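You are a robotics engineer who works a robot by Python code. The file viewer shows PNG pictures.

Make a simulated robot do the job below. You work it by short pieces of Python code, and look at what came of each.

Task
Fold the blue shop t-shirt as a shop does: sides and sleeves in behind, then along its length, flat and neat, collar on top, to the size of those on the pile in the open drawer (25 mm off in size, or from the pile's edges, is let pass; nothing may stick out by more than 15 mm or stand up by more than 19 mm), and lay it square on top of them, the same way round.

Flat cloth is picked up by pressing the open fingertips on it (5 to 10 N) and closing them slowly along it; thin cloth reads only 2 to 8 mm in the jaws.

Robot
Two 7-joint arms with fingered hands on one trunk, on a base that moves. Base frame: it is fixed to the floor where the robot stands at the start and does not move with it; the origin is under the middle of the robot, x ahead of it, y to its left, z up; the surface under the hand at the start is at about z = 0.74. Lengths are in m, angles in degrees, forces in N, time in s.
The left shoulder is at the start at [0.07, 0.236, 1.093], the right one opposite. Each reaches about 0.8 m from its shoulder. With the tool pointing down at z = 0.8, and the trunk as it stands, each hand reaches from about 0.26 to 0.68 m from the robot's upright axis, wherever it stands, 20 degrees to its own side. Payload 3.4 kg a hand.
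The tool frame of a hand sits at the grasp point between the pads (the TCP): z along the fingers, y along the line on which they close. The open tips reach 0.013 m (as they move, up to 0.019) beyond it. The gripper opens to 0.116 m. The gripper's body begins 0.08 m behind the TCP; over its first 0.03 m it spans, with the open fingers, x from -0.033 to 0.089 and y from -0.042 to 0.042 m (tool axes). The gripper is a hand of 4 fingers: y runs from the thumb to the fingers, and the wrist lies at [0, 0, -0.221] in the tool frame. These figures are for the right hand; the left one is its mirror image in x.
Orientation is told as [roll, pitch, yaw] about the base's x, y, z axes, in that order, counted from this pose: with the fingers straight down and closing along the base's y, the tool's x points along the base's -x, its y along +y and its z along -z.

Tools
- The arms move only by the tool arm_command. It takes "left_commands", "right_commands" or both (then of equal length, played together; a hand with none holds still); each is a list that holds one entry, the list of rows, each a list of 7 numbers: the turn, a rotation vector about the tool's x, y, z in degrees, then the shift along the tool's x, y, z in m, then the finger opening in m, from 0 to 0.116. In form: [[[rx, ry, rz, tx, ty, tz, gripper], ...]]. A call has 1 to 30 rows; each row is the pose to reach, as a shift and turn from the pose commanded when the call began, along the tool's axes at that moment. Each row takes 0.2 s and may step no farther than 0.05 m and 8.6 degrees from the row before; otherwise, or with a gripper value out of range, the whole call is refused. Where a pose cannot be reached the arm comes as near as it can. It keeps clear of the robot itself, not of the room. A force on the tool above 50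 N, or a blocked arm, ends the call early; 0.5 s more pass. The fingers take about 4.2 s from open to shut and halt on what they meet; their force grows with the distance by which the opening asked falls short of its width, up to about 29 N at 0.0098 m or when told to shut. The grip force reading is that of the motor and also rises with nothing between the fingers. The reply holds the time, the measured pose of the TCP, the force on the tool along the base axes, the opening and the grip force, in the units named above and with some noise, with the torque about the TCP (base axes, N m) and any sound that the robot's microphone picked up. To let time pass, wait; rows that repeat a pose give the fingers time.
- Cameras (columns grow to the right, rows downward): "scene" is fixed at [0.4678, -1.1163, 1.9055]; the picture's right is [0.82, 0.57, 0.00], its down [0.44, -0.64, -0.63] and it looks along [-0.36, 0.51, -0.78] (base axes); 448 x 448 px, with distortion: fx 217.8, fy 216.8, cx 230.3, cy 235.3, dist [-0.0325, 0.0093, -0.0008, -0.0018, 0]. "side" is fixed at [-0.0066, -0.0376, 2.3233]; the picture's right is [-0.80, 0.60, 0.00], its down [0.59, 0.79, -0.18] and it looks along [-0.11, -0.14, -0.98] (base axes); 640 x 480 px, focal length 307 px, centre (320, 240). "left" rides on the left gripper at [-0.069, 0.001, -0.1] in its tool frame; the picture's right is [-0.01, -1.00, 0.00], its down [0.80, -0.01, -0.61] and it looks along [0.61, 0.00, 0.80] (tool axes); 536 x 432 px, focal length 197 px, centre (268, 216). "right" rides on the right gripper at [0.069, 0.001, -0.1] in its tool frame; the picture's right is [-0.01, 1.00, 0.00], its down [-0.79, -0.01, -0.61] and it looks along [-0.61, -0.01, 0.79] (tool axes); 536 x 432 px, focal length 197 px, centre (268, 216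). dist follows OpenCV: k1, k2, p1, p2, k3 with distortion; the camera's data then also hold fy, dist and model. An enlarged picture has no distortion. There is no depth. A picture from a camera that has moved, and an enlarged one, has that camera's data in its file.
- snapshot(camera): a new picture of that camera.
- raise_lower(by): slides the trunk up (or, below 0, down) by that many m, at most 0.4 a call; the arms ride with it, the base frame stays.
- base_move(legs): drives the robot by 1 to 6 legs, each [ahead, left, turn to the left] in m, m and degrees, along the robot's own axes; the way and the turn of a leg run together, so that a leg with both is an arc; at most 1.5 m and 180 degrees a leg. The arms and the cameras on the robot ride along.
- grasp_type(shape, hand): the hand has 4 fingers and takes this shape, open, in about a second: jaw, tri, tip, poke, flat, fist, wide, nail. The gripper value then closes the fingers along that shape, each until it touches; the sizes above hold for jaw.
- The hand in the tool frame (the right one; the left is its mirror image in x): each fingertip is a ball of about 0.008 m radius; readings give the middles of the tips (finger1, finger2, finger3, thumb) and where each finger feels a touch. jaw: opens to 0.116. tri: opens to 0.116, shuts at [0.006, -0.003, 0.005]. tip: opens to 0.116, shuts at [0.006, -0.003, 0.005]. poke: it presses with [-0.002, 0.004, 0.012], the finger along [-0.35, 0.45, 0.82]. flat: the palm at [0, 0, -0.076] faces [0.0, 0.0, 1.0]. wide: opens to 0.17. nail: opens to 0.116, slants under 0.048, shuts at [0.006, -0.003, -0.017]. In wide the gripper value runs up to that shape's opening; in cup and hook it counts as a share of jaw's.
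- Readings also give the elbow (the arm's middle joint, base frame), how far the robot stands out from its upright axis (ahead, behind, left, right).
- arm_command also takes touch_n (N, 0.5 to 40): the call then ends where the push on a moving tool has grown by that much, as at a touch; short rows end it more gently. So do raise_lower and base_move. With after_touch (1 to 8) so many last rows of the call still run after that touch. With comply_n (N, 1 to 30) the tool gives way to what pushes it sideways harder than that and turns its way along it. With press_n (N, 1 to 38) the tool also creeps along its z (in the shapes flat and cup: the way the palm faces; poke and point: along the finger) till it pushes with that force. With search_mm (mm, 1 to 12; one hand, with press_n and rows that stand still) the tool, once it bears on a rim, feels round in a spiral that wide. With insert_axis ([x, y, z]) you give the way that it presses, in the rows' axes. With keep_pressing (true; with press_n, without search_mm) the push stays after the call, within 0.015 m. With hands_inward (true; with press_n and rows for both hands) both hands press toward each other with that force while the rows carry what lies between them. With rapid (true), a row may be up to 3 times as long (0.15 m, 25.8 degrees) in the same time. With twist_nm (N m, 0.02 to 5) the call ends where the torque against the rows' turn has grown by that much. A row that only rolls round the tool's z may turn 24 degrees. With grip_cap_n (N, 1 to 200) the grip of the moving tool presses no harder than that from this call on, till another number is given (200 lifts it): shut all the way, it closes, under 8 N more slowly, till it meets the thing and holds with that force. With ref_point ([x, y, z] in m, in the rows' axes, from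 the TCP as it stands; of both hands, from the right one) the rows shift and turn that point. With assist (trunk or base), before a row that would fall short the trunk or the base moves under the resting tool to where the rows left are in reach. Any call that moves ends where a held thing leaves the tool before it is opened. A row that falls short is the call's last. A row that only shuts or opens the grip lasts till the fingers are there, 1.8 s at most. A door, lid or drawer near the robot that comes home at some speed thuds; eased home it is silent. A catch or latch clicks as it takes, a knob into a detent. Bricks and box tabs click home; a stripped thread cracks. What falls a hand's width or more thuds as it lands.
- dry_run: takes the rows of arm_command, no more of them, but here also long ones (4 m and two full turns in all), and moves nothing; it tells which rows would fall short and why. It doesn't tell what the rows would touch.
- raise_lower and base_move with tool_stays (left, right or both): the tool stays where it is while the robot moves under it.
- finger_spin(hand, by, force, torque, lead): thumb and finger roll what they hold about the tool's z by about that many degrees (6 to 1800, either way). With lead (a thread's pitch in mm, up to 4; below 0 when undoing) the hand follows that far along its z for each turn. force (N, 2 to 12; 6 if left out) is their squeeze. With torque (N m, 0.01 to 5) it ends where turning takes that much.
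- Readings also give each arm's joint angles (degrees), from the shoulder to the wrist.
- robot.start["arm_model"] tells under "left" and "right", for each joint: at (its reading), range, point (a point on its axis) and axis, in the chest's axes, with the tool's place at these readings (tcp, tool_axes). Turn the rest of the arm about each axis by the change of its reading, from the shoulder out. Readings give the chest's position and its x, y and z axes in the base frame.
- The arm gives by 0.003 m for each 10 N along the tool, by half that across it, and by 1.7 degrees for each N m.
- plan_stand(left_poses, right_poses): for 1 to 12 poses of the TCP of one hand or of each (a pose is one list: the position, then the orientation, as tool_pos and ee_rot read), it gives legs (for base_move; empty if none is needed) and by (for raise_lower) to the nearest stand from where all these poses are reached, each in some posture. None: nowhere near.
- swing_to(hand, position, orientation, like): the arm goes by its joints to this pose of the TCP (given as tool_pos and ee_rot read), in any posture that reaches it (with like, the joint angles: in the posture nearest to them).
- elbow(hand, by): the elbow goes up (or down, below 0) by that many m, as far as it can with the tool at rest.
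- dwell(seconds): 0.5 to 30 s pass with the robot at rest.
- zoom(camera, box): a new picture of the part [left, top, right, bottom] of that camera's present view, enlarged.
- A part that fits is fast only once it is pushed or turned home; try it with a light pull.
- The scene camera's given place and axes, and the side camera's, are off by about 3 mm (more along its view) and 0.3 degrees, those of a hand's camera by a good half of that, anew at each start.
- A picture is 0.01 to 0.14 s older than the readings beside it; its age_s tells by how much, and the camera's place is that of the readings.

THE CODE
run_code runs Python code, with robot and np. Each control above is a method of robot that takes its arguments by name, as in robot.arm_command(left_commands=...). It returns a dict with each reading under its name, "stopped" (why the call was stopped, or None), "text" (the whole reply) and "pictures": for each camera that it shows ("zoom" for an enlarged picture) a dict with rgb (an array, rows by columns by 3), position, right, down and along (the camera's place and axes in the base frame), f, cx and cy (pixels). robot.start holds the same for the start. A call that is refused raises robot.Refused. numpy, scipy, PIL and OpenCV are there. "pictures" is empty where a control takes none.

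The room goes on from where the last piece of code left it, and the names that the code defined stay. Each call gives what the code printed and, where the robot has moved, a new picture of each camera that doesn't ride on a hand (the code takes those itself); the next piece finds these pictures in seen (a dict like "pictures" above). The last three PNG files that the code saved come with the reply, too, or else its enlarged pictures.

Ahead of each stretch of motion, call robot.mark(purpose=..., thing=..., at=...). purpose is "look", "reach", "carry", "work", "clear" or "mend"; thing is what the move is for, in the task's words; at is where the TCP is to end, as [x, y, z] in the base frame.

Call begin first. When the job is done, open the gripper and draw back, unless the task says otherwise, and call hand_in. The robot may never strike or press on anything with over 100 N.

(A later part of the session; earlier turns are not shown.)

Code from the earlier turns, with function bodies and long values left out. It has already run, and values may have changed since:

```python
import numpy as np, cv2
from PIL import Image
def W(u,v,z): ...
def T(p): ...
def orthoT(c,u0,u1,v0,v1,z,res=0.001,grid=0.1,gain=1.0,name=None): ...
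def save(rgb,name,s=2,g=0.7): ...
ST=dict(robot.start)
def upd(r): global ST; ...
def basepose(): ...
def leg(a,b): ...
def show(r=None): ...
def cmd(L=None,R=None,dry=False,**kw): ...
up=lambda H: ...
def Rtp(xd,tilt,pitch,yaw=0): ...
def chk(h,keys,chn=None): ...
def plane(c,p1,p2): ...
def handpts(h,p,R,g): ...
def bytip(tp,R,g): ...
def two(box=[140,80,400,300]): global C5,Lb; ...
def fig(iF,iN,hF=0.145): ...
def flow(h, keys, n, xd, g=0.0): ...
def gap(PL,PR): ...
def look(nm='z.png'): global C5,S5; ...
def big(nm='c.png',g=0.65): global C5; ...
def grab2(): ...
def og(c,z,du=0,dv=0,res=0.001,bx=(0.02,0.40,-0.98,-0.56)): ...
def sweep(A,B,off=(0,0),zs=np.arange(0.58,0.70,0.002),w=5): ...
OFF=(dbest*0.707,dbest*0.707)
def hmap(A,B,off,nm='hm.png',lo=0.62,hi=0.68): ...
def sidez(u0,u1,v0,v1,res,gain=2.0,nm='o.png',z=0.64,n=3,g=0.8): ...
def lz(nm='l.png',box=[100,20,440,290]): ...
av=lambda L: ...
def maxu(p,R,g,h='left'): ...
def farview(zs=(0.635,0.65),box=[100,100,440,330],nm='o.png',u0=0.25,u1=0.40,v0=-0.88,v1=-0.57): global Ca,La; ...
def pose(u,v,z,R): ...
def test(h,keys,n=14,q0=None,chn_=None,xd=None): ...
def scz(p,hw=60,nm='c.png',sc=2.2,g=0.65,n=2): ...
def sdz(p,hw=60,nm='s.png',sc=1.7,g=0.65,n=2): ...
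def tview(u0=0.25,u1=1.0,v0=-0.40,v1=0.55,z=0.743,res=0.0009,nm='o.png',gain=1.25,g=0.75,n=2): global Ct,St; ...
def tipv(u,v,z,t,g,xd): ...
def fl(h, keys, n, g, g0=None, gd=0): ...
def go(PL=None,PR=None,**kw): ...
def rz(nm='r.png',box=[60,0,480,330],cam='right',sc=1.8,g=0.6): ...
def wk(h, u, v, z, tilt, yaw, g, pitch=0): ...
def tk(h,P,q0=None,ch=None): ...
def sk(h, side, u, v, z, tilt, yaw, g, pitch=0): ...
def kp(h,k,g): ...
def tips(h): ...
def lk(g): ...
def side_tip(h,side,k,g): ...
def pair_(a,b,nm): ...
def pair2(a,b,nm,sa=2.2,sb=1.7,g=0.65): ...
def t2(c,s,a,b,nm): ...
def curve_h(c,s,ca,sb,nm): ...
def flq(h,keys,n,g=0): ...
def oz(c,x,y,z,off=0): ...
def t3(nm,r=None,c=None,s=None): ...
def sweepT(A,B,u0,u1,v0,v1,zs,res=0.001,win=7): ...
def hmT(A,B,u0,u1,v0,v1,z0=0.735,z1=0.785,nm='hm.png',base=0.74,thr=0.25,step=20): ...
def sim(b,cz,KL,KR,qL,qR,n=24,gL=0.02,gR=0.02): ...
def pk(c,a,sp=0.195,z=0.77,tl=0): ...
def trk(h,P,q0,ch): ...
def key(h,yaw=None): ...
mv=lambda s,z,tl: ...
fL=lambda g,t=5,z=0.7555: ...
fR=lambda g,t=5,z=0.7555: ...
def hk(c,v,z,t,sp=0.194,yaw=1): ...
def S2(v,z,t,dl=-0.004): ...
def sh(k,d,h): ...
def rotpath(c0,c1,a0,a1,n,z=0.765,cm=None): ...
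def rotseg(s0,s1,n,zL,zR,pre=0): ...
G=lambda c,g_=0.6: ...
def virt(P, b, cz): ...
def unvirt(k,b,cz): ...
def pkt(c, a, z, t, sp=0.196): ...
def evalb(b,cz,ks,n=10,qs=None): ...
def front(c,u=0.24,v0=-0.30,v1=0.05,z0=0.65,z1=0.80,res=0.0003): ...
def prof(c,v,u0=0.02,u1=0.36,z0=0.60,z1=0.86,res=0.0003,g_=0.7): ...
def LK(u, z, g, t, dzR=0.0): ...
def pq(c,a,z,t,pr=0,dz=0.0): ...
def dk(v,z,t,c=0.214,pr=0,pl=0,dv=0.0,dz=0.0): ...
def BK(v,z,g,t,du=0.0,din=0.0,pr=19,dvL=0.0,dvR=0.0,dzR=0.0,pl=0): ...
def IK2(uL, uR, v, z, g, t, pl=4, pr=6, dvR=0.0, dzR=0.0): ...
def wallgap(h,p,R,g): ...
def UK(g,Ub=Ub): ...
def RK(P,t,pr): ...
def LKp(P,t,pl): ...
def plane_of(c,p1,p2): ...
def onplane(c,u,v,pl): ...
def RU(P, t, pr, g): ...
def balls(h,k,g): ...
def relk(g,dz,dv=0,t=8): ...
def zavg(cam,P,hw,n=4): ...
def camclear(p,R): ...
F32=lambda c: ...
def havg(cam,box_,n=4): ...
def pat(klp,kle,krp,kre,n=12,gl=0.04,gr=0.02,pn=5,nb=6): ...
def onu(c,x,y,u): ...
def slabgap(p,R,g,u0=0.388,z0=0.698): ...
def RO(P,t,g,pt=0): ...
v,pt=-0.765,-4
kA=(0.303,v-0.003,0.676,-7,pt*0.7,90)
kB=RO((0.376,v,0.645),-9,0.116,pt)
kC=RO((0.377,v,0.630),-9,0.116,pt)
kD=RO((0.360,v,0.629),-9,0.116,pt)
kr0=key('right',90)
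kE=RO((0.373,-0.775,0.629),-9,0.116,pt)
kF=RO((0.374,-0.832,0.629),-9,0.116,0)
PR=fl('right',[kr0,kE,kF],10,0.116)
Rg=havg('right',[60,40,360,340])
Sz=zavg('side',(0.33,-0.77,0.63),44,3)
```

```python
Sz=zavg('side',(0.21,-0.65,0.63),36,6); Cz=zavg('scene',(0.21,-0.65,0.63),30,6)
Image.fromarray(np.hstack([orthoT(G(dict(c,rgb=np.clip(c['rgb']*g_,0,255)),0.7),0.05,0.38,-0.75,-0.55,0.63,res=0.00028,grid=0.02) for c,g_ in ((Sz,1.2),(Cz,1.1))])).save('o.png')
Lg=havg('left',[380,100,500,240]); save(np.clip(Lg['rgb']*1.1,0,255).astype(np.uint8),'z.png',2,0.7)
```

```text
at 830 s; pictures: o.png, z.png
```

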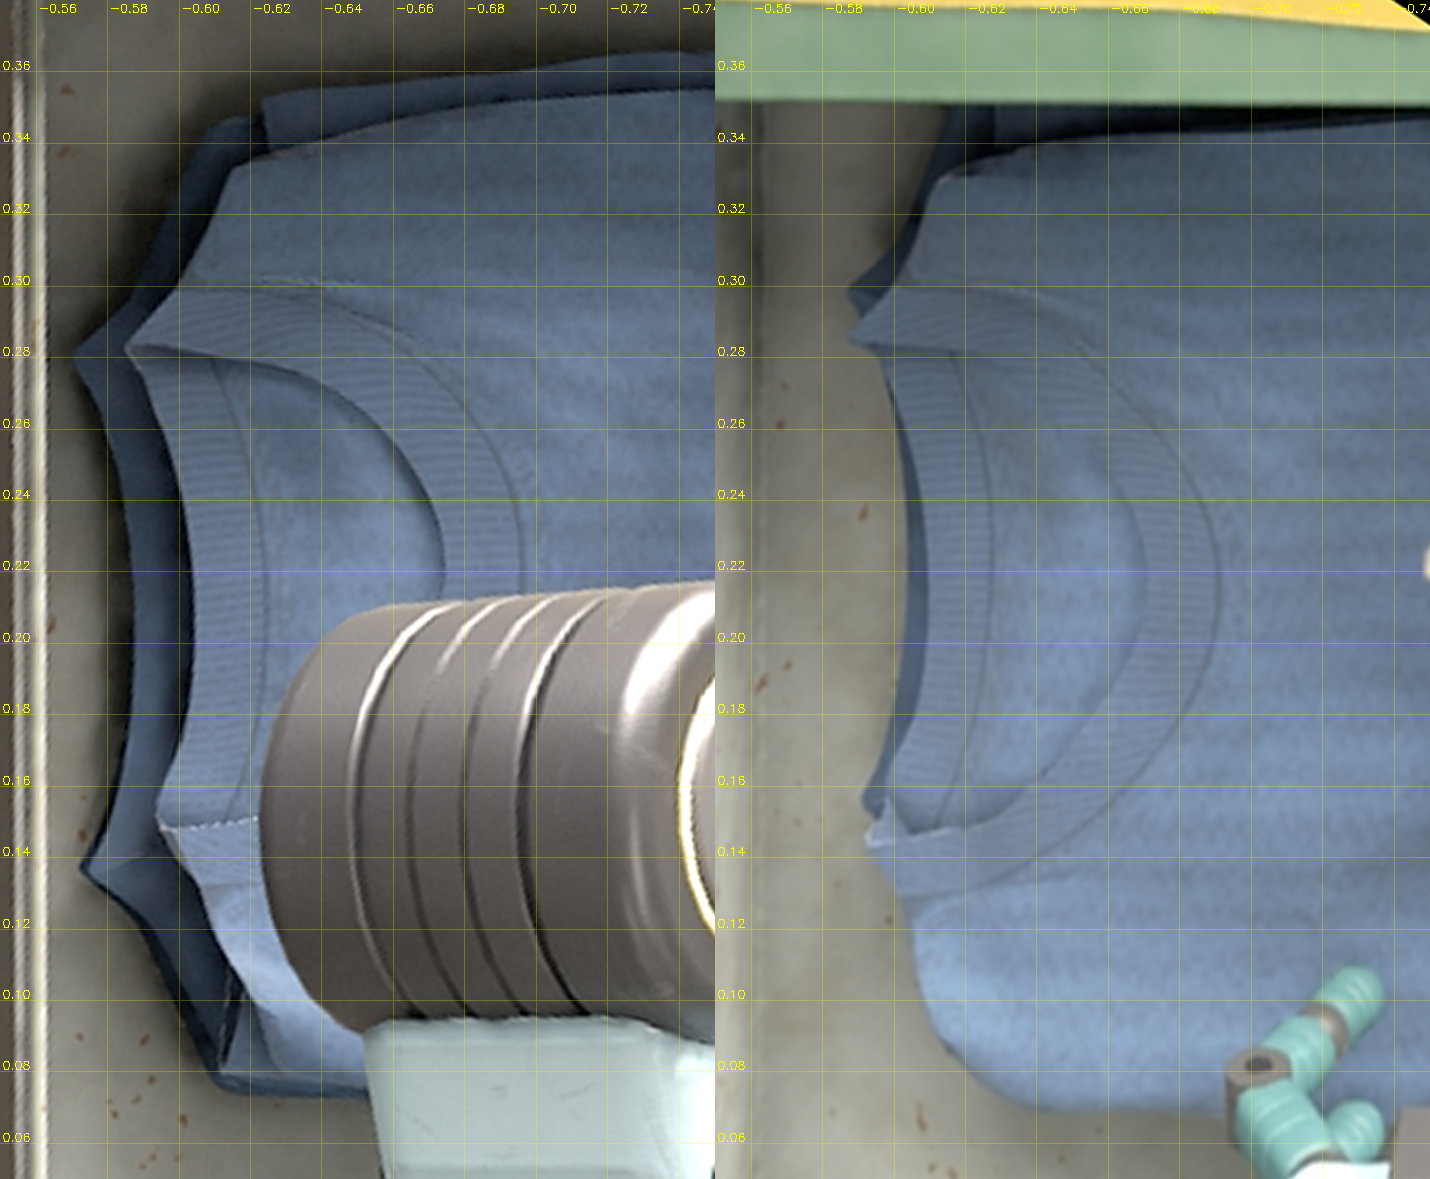

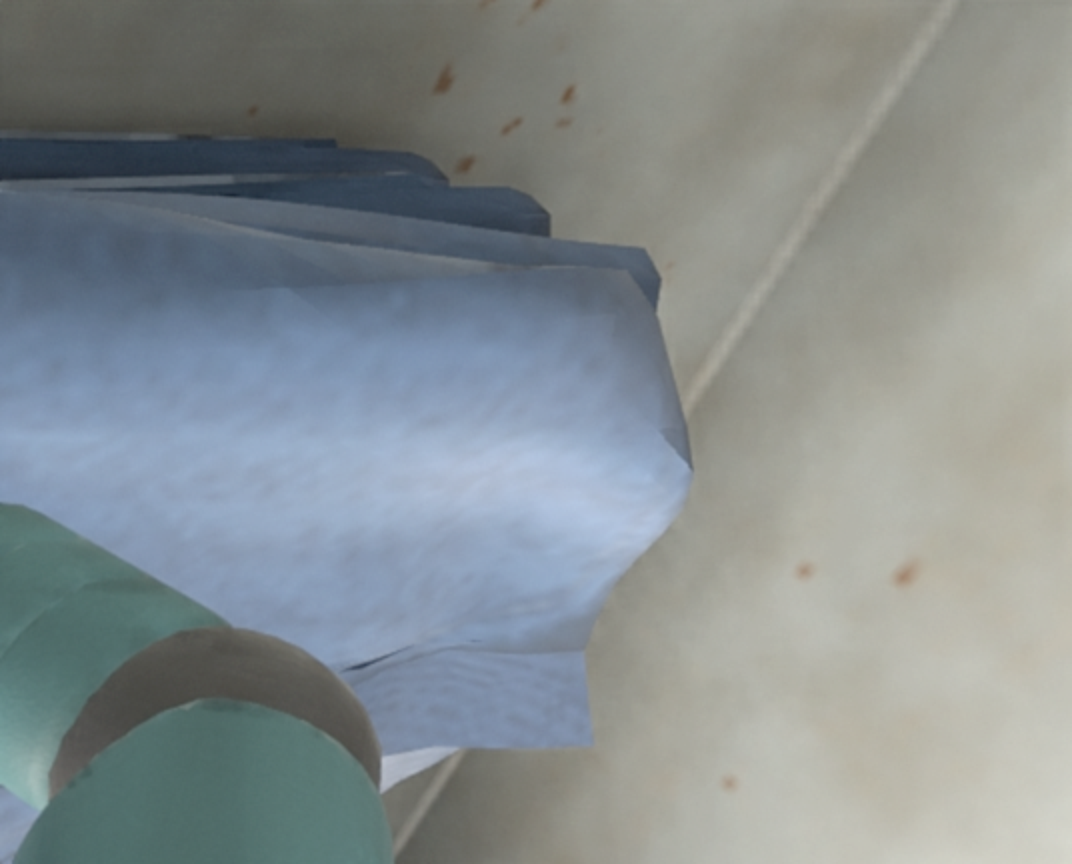

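```python
kr0=key('right',90); kG=(0.309,-0.834,0.664,-7,0,90); kH=(0.305,-0.872,0.70,0,0,90)
PR=fl('right',[kr0,kG,kH],16,0.05,g0=0.116,gd=4)
print([(round(T(p[0])[2],3),round(p[2],3),slabgap(*p,u0=0.386,z0=0.715)) for p in PR])
robot.mark(purpose='reach',thing='blue shop t-shirt',at=[float(x) for x in W(*kH[:3])])
assert min(slabgap(*p,u0=0.386,z0=0.715) for p in PR)>0.005
Rg0=havg('right',[120,0,480,300])
r=go(None,PR)
Rg1=havg('right',[120,30,536,360])
save(np.clip(Rg1['rgb']*1.3,0,255).astype(np.uint8),'z.png',2.4,0.7)
hmap(Rg1,Rg0,OFF,nm='hm1.png'); Cg,Sg=grab2(); hmap(Cg,Sg,OFF,nm='hm2.png');
```

```text
[(np.float64(0.646), 0.116, 0.0178), (np.float64(0.649), 0.116, 0.0164), (np.float64(0.652), 0.116, 0.0152), (np.float64(0.656), 0.116, 0.0132), (np.float64(0.66), 0.111, 0.012), (np.float64(0.665), 0.105, 0.0101), (np.float64(0.669), 0.1, 0.0087), (np.float64(0.674), 0.094, 0.0071), (np.float64(0.678), 0.089, 0.0069), (np.float64(0.683), 0.083, 0.0081), (np.float64(0.687), 0.078, 0.0095), (np.float64(0.69), 0.072, 0.0109), (np.float64(0.693), 0.067, 0.0122), (np.float64(0.696), 0.061, 0.0135), (np.float64(0.698), 0.056, 0.0153), (np.float64(0.7), 0.05, 0.017)]
t 833.4 stopped None base [-0.208 -0.841  2.3  ] chest z 1.0182 out [0.58, 0.26, 0.37, 0.36]
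left T [ 0.1038 -0.76    0.6786] rot [-0.3, 0.2, 158.6] F [ 0.1 -0.2 -0.2] w 0.0396 gf 0.1 elb [ 0.106 -0.522  1.09 ] q [ 110.   19. -131.  125.   86.  -52.    8.]
right T [ 0.305  -0.8727  0.7005] rot [0.3, 0.0, 68.6] F [ 0.2 -0.5 -0.1] w 0.0482 gf 0.0 elb [ 0.139 -1.122  0.985] q [ 84.  18. -98.  78. -94.  79.  62.]
at 833 s; pictures: scene, side, z.png, hm1.png, hm2.png
```

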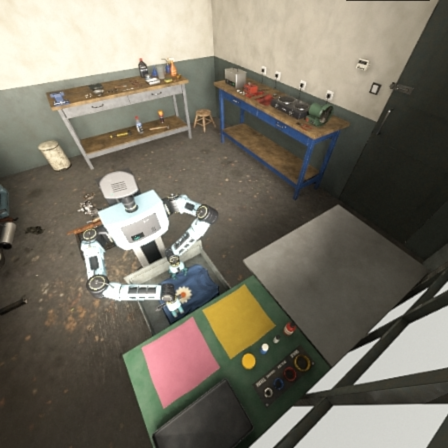

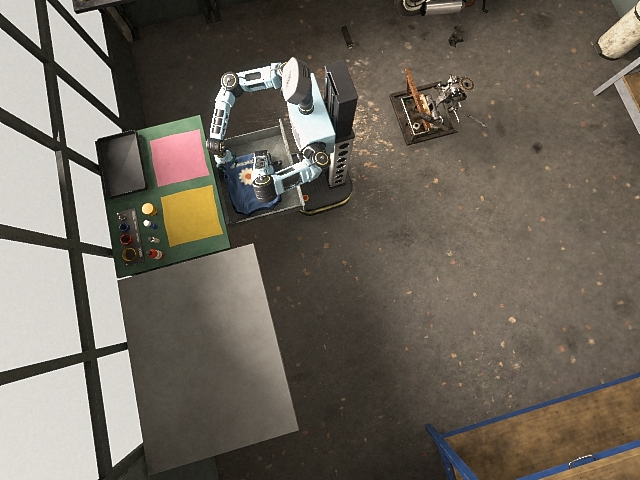

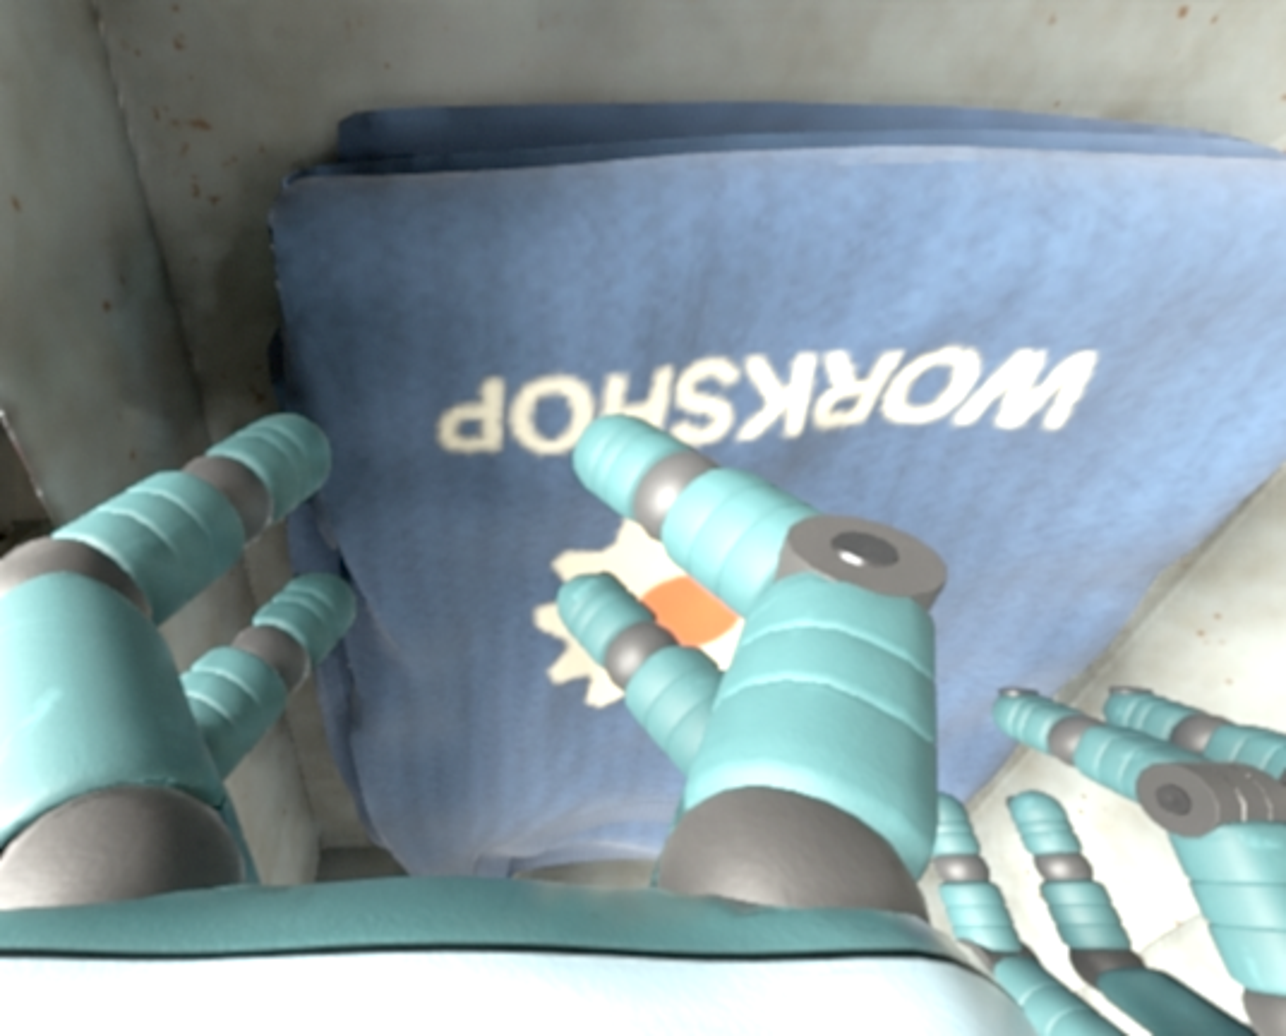

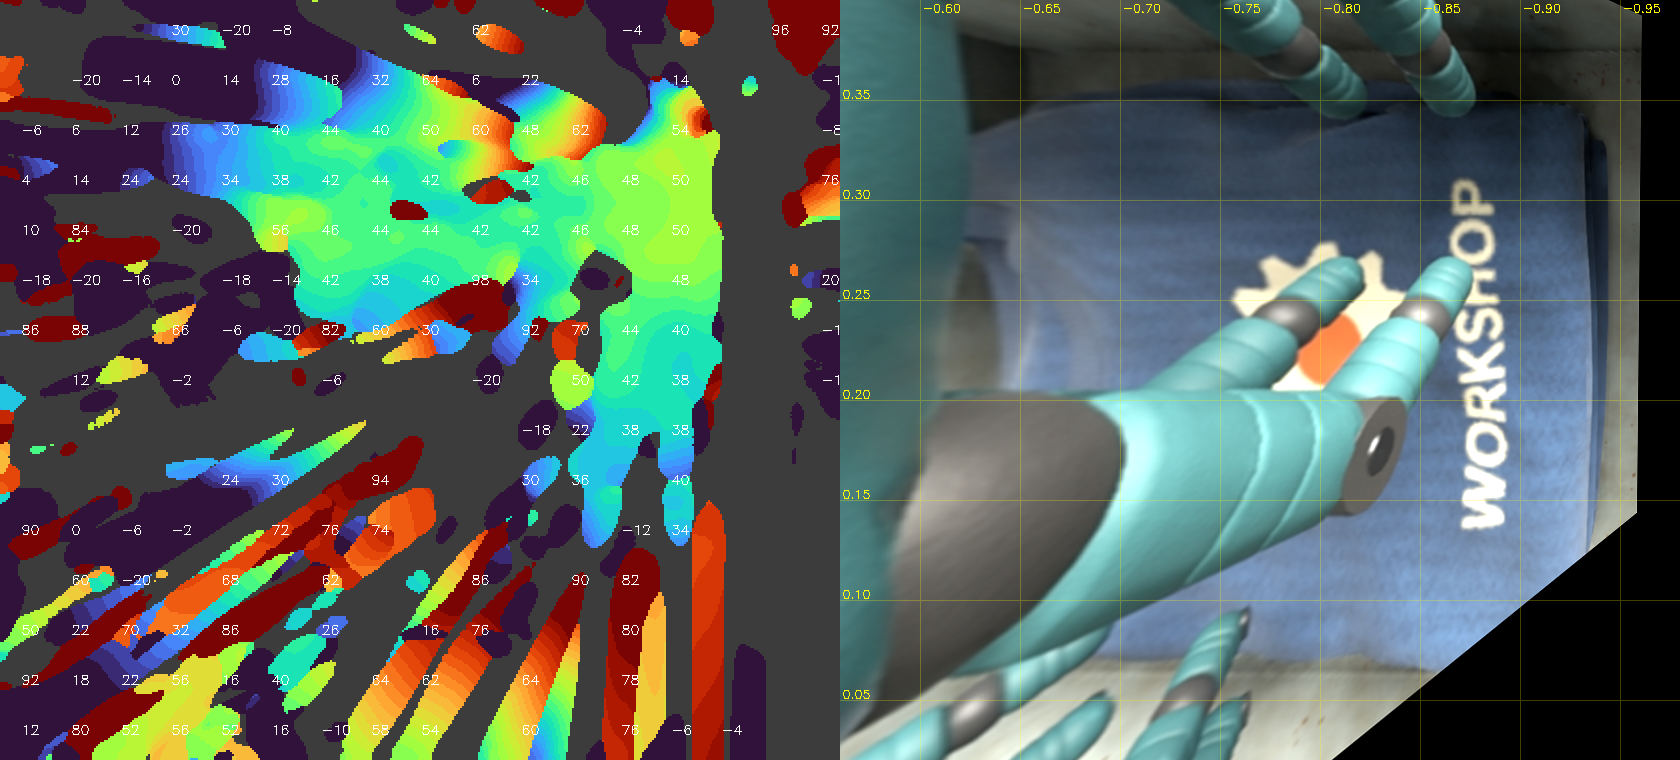

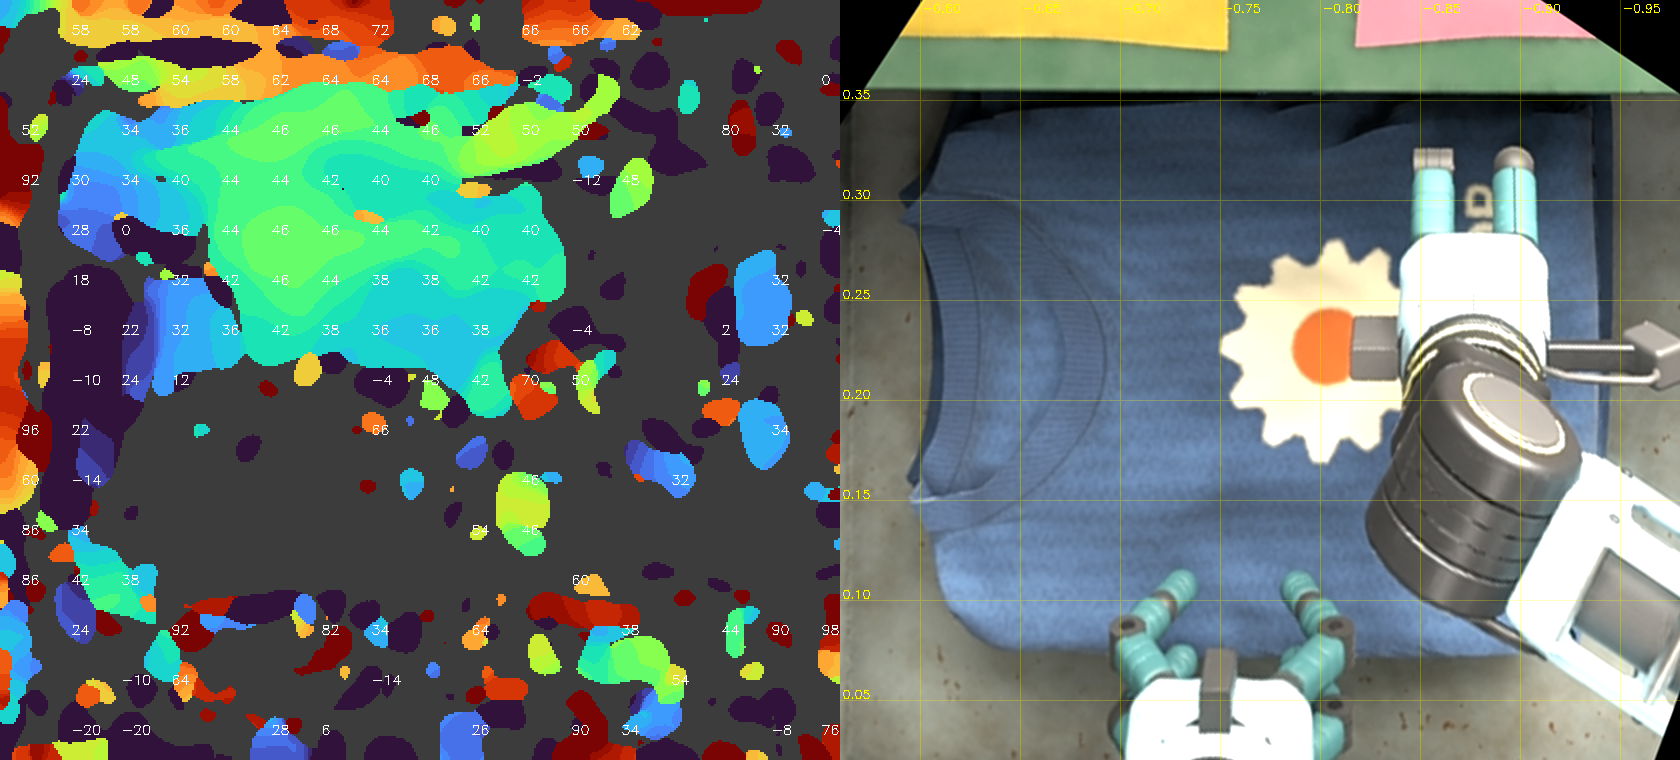

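```python
kl0=key('left',0); kr0=key('right',90)
robot.mark(purpose='work',thing='blue shop t-shirt',at=[float(x) for x in W(0.308,-0.899,0.646)])
PL=fl('left',[kl0,(0.108,-0.87,0.679,0,0,0),(0.108,-0.890,0.668,0,0,0),(0.108,-0.891,0.646,0,0,0)],15,0.04); PR=fl('right',[kr0,(0.307,-0.897,0.675,0,0,90),(0.308,-0.899,0.649,0,0,90)],15,0.042,g0=0.048)
PL+=[kp('left',(0.108,-0.891,z,0,0,0),0.04) for z in (0.6445,0.6435,0.643,0.643)]; PR+=[kp('right',(0.308,-0.899,z,0,0,90),0.042) for z in (0.6475,0.6465,0.646,0.646)]
r=go(PL,PR)
Lp1,Rp1=havg('left',[130,70,430,320]),havg('right',[118,50,418,300])
save(np.hstack([Lp1['rgb'],Rp1['rgb']]).astype(np.uint8),'z.png',1.8,0.6)
```

```text
t 837.9 stopped None base [-0.208 -0.841  2.3  ] chest z 1.0177 out [0.58, 0.26, 0.3, 0.38]
left T [ 0.1079 -0.8914  0.6439] rot [0.1, -0.1, 158.6] F [0.4 0.5 2.5] w 0.0409 gf 0.0 elb [ 0.124 -0.64   1.039] q [  98.   -5. -124.  100.   92.  -55.   11.]
right T [ 0.308  -0.8997  0.6465] rot [-0.2, -0.2, 68.7] F [-0.2 -1.1  3.1] w 0.0416 gf 0.1 elb [ 0.132 -1.134  0.961] q [  79.   21. -101.   76.  -97.   73.   59.]
at 838 s; pictures: scene, side, z.png
```

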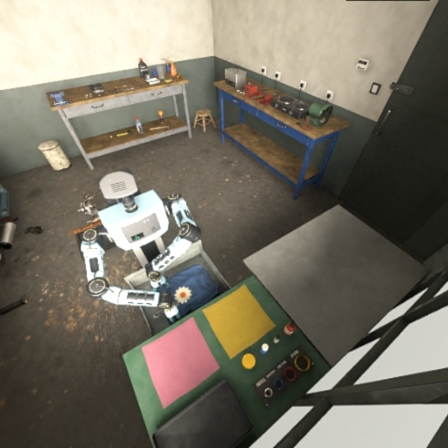

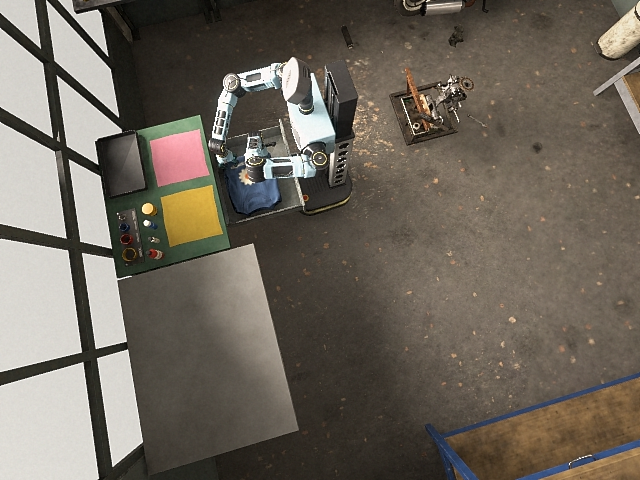

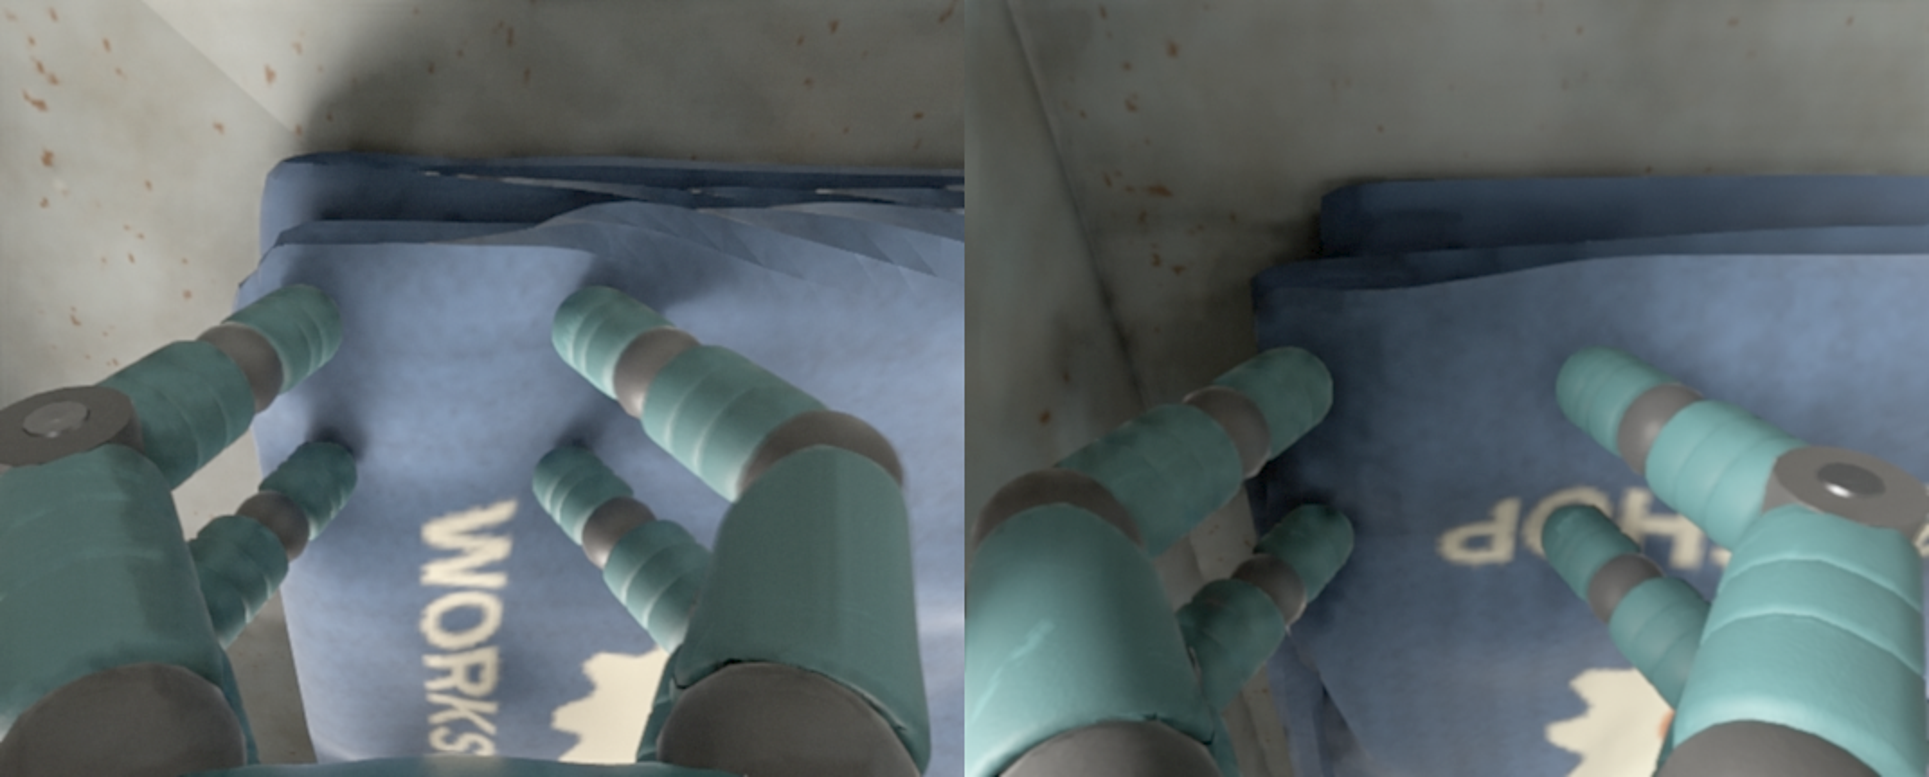

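```python
kl0=key('left',0); kr0=key('right',90)
robot.mark(purpose='clear',thing='blue shop t-shirt',at=[float(x) for x in W(0.30,-0.89,0.70)])
PL=fl('left',[kl0,(0.108,-0.891,0.668,0,0,0),(0.108,-0.885,0.69,0,0,0)],8,0.04); PR=fl('right',[kr0,(0.308,-0.899,0.674,0,0,90),(0.297,-0.888,0.70,0,0,90)],8,0.06,g0=0.042,gd=4)
r=go(PL,PR)
Lq0,Rq0=havg('left',[130,70,480,330]),havg('right',[120,30,536,360])
b2=(-0.207,-0.630,2.0)
kl0=key('left',0); kr0=key('right',90)
kC=RO((0.368,-0.648,0.626),-10,0.116,0); kD=RO((0.343,-0.648,0.626),-10,0.116,0)
PL=virt(fl('left',[unvirt(kl0,b2,1.018),(0.105,-0.66,0.645,0,0,0)],12,0.04),b2,1.018); PR=virt(fl('right',[unvirt(kr0,b2,1.018),kC,kD],12,0.116),b2,1.018)
print(cmd(PL,PR,dry=True)['text'][:200].split('left fingertips')[0],min(gap(PL,PR)),np.round(unvirt(kl0,b2,1.018),3),np.round(unvirt(kr0,b2,1.018),3))
save(np.hstack([Lq0['rgb'],Rq0['rgb']]).astype(np.uint8),'z.png',1.8,0.6)
```

```text
t 841.2 stopped None base [-0.208 -0.841  2.3  ] chest z 1.0187 out [0.57, 0.26, 0.3, 0.38]
left T [ 0.1086 -0.885   0.6889] rot [0.0, -0.2, 158.6] F [-0.1  0.4 -0.5] w 0.0396 gf 0.1 elb [ 0.122 -0.624  1.069] q [ 104.   -2. -119.  106.   96.  -58.   10.]
right T [ 0.2982 -0.8868  0.6988] rot [0.1, 0.2, 68.6] F [ 1.1 -0.6  0.3] w 0.0597 gf 0.1 elb [ 0.135 -1.137  0.985] q [ 84.  22. -98.  82. -95.  79.  63.]
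every row is in reach
 0.085 [ 0.109 -0.675  0.688  0.     0.2   -0.4  ] [ 0.299 -0.678  0.698 -0.1    0.2   89.6  ]
at 841 s; pictures: scene, side, z.png
```

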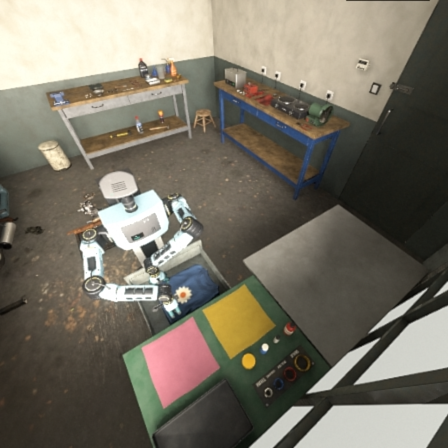

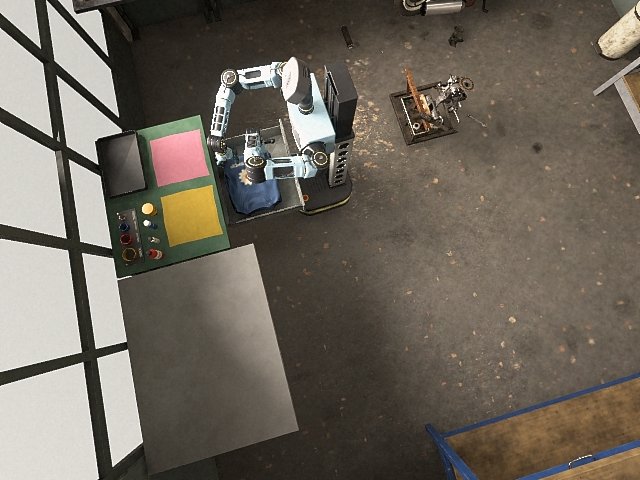

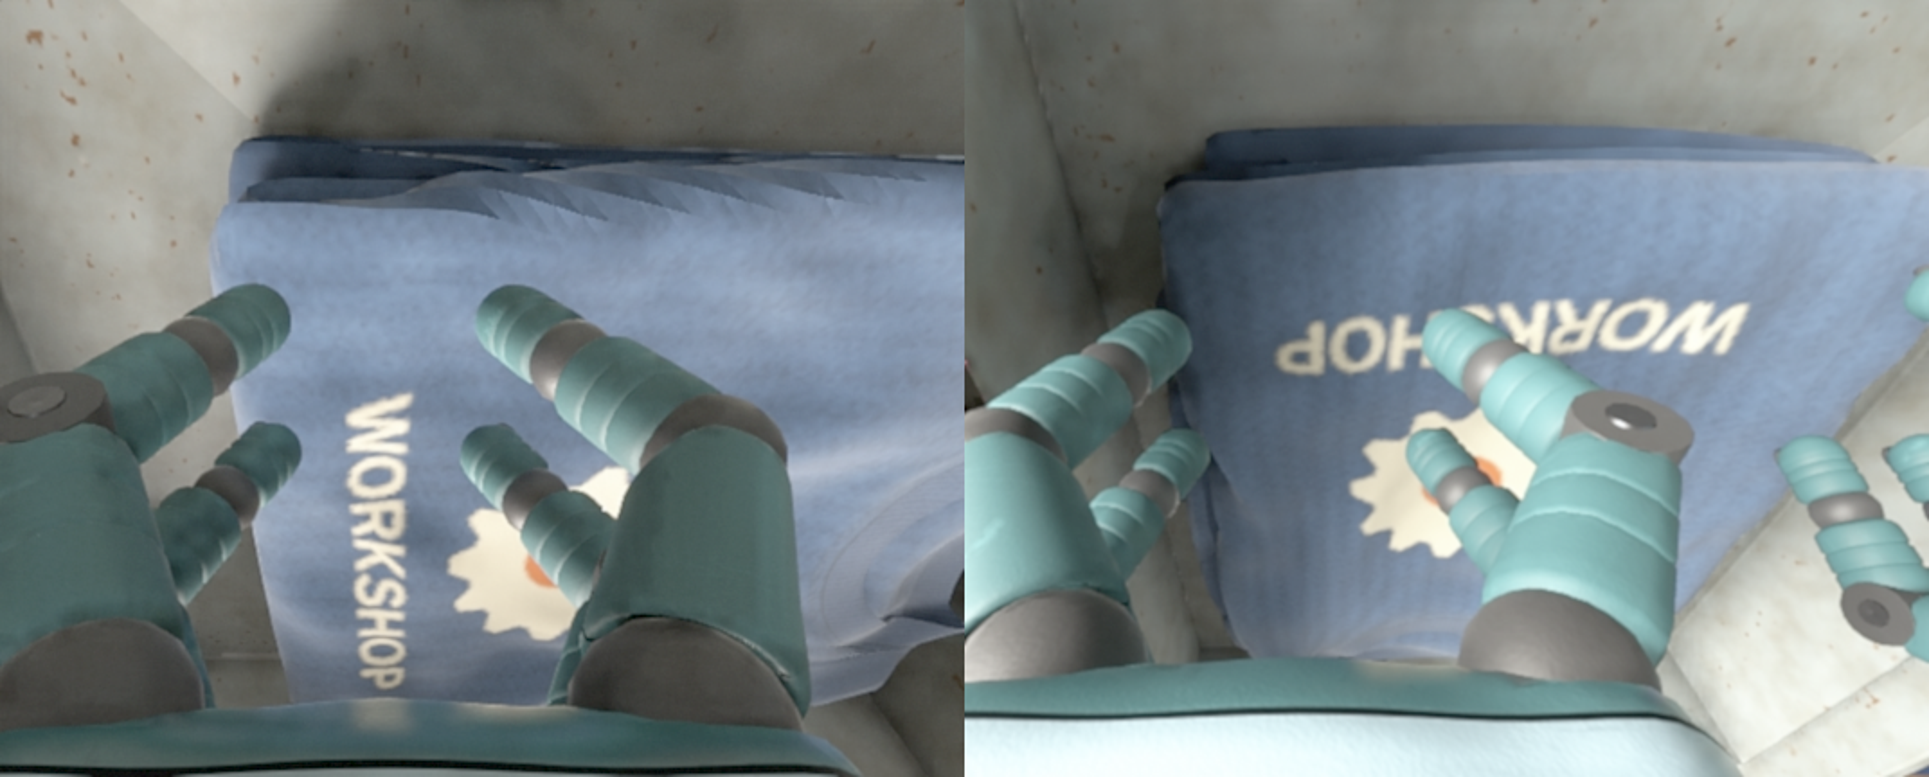

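```python
robot.mark(purpose='reach',thing='blue shop t-shirt',at=[float(x) for x in W(0.299,-0.678,0.698)])
r=upd(robot.base_move(legs=[leg(basepose(),b2)])); show()
Cg,Sg=grab2()
Image.fromarray(np.hstack([orthoT(G(c,0.7),0.02,0.40,-0.99,-0.55,0.635,res=0.00055,grid=0.05,gain=1.1) for c in (Cg,Sg)])).save('o.png')
hmap(Cg,Sg,OFF,nm='hm1.png')
Rq1=havg('right',[100,20,500,360]); Lq1=havg('left',[0,70,400,360]); save(np.hstack([Lq1['rgb'],Rq1['rgb']]).astype(np.uint8),'z.png',1.8,0.6)
```

```text
t 843.2 stopped None base [-0.206 -0.634  1.9  ] chest z 1.0187 out [0.57, 0.26, 0.3, 0.38]
left T [ 0.1095 -0.6773  0.6889] rot [0.1, -0.2, 158.5] F [-0.1  0.1 -0.2] w 0.0396 gf 0.1 elb [ 0.124 -0.416  1.069] q [ 104.   -2. -119.  106.   96.  -58.   10.]
right T [ 0.2985 -0.6793  0.6991] rot [0.1, 0.2, 68.6] F [ 0.2 -1.   0.4] w 0.0597 gf 0.0 elb [ 0.137 -0.931  0.985] q [ 84.  22. -98.  82. -95.  79.  63.]
at 843 s; pictures: scene, side, o.png, hm1.png, z.png
```

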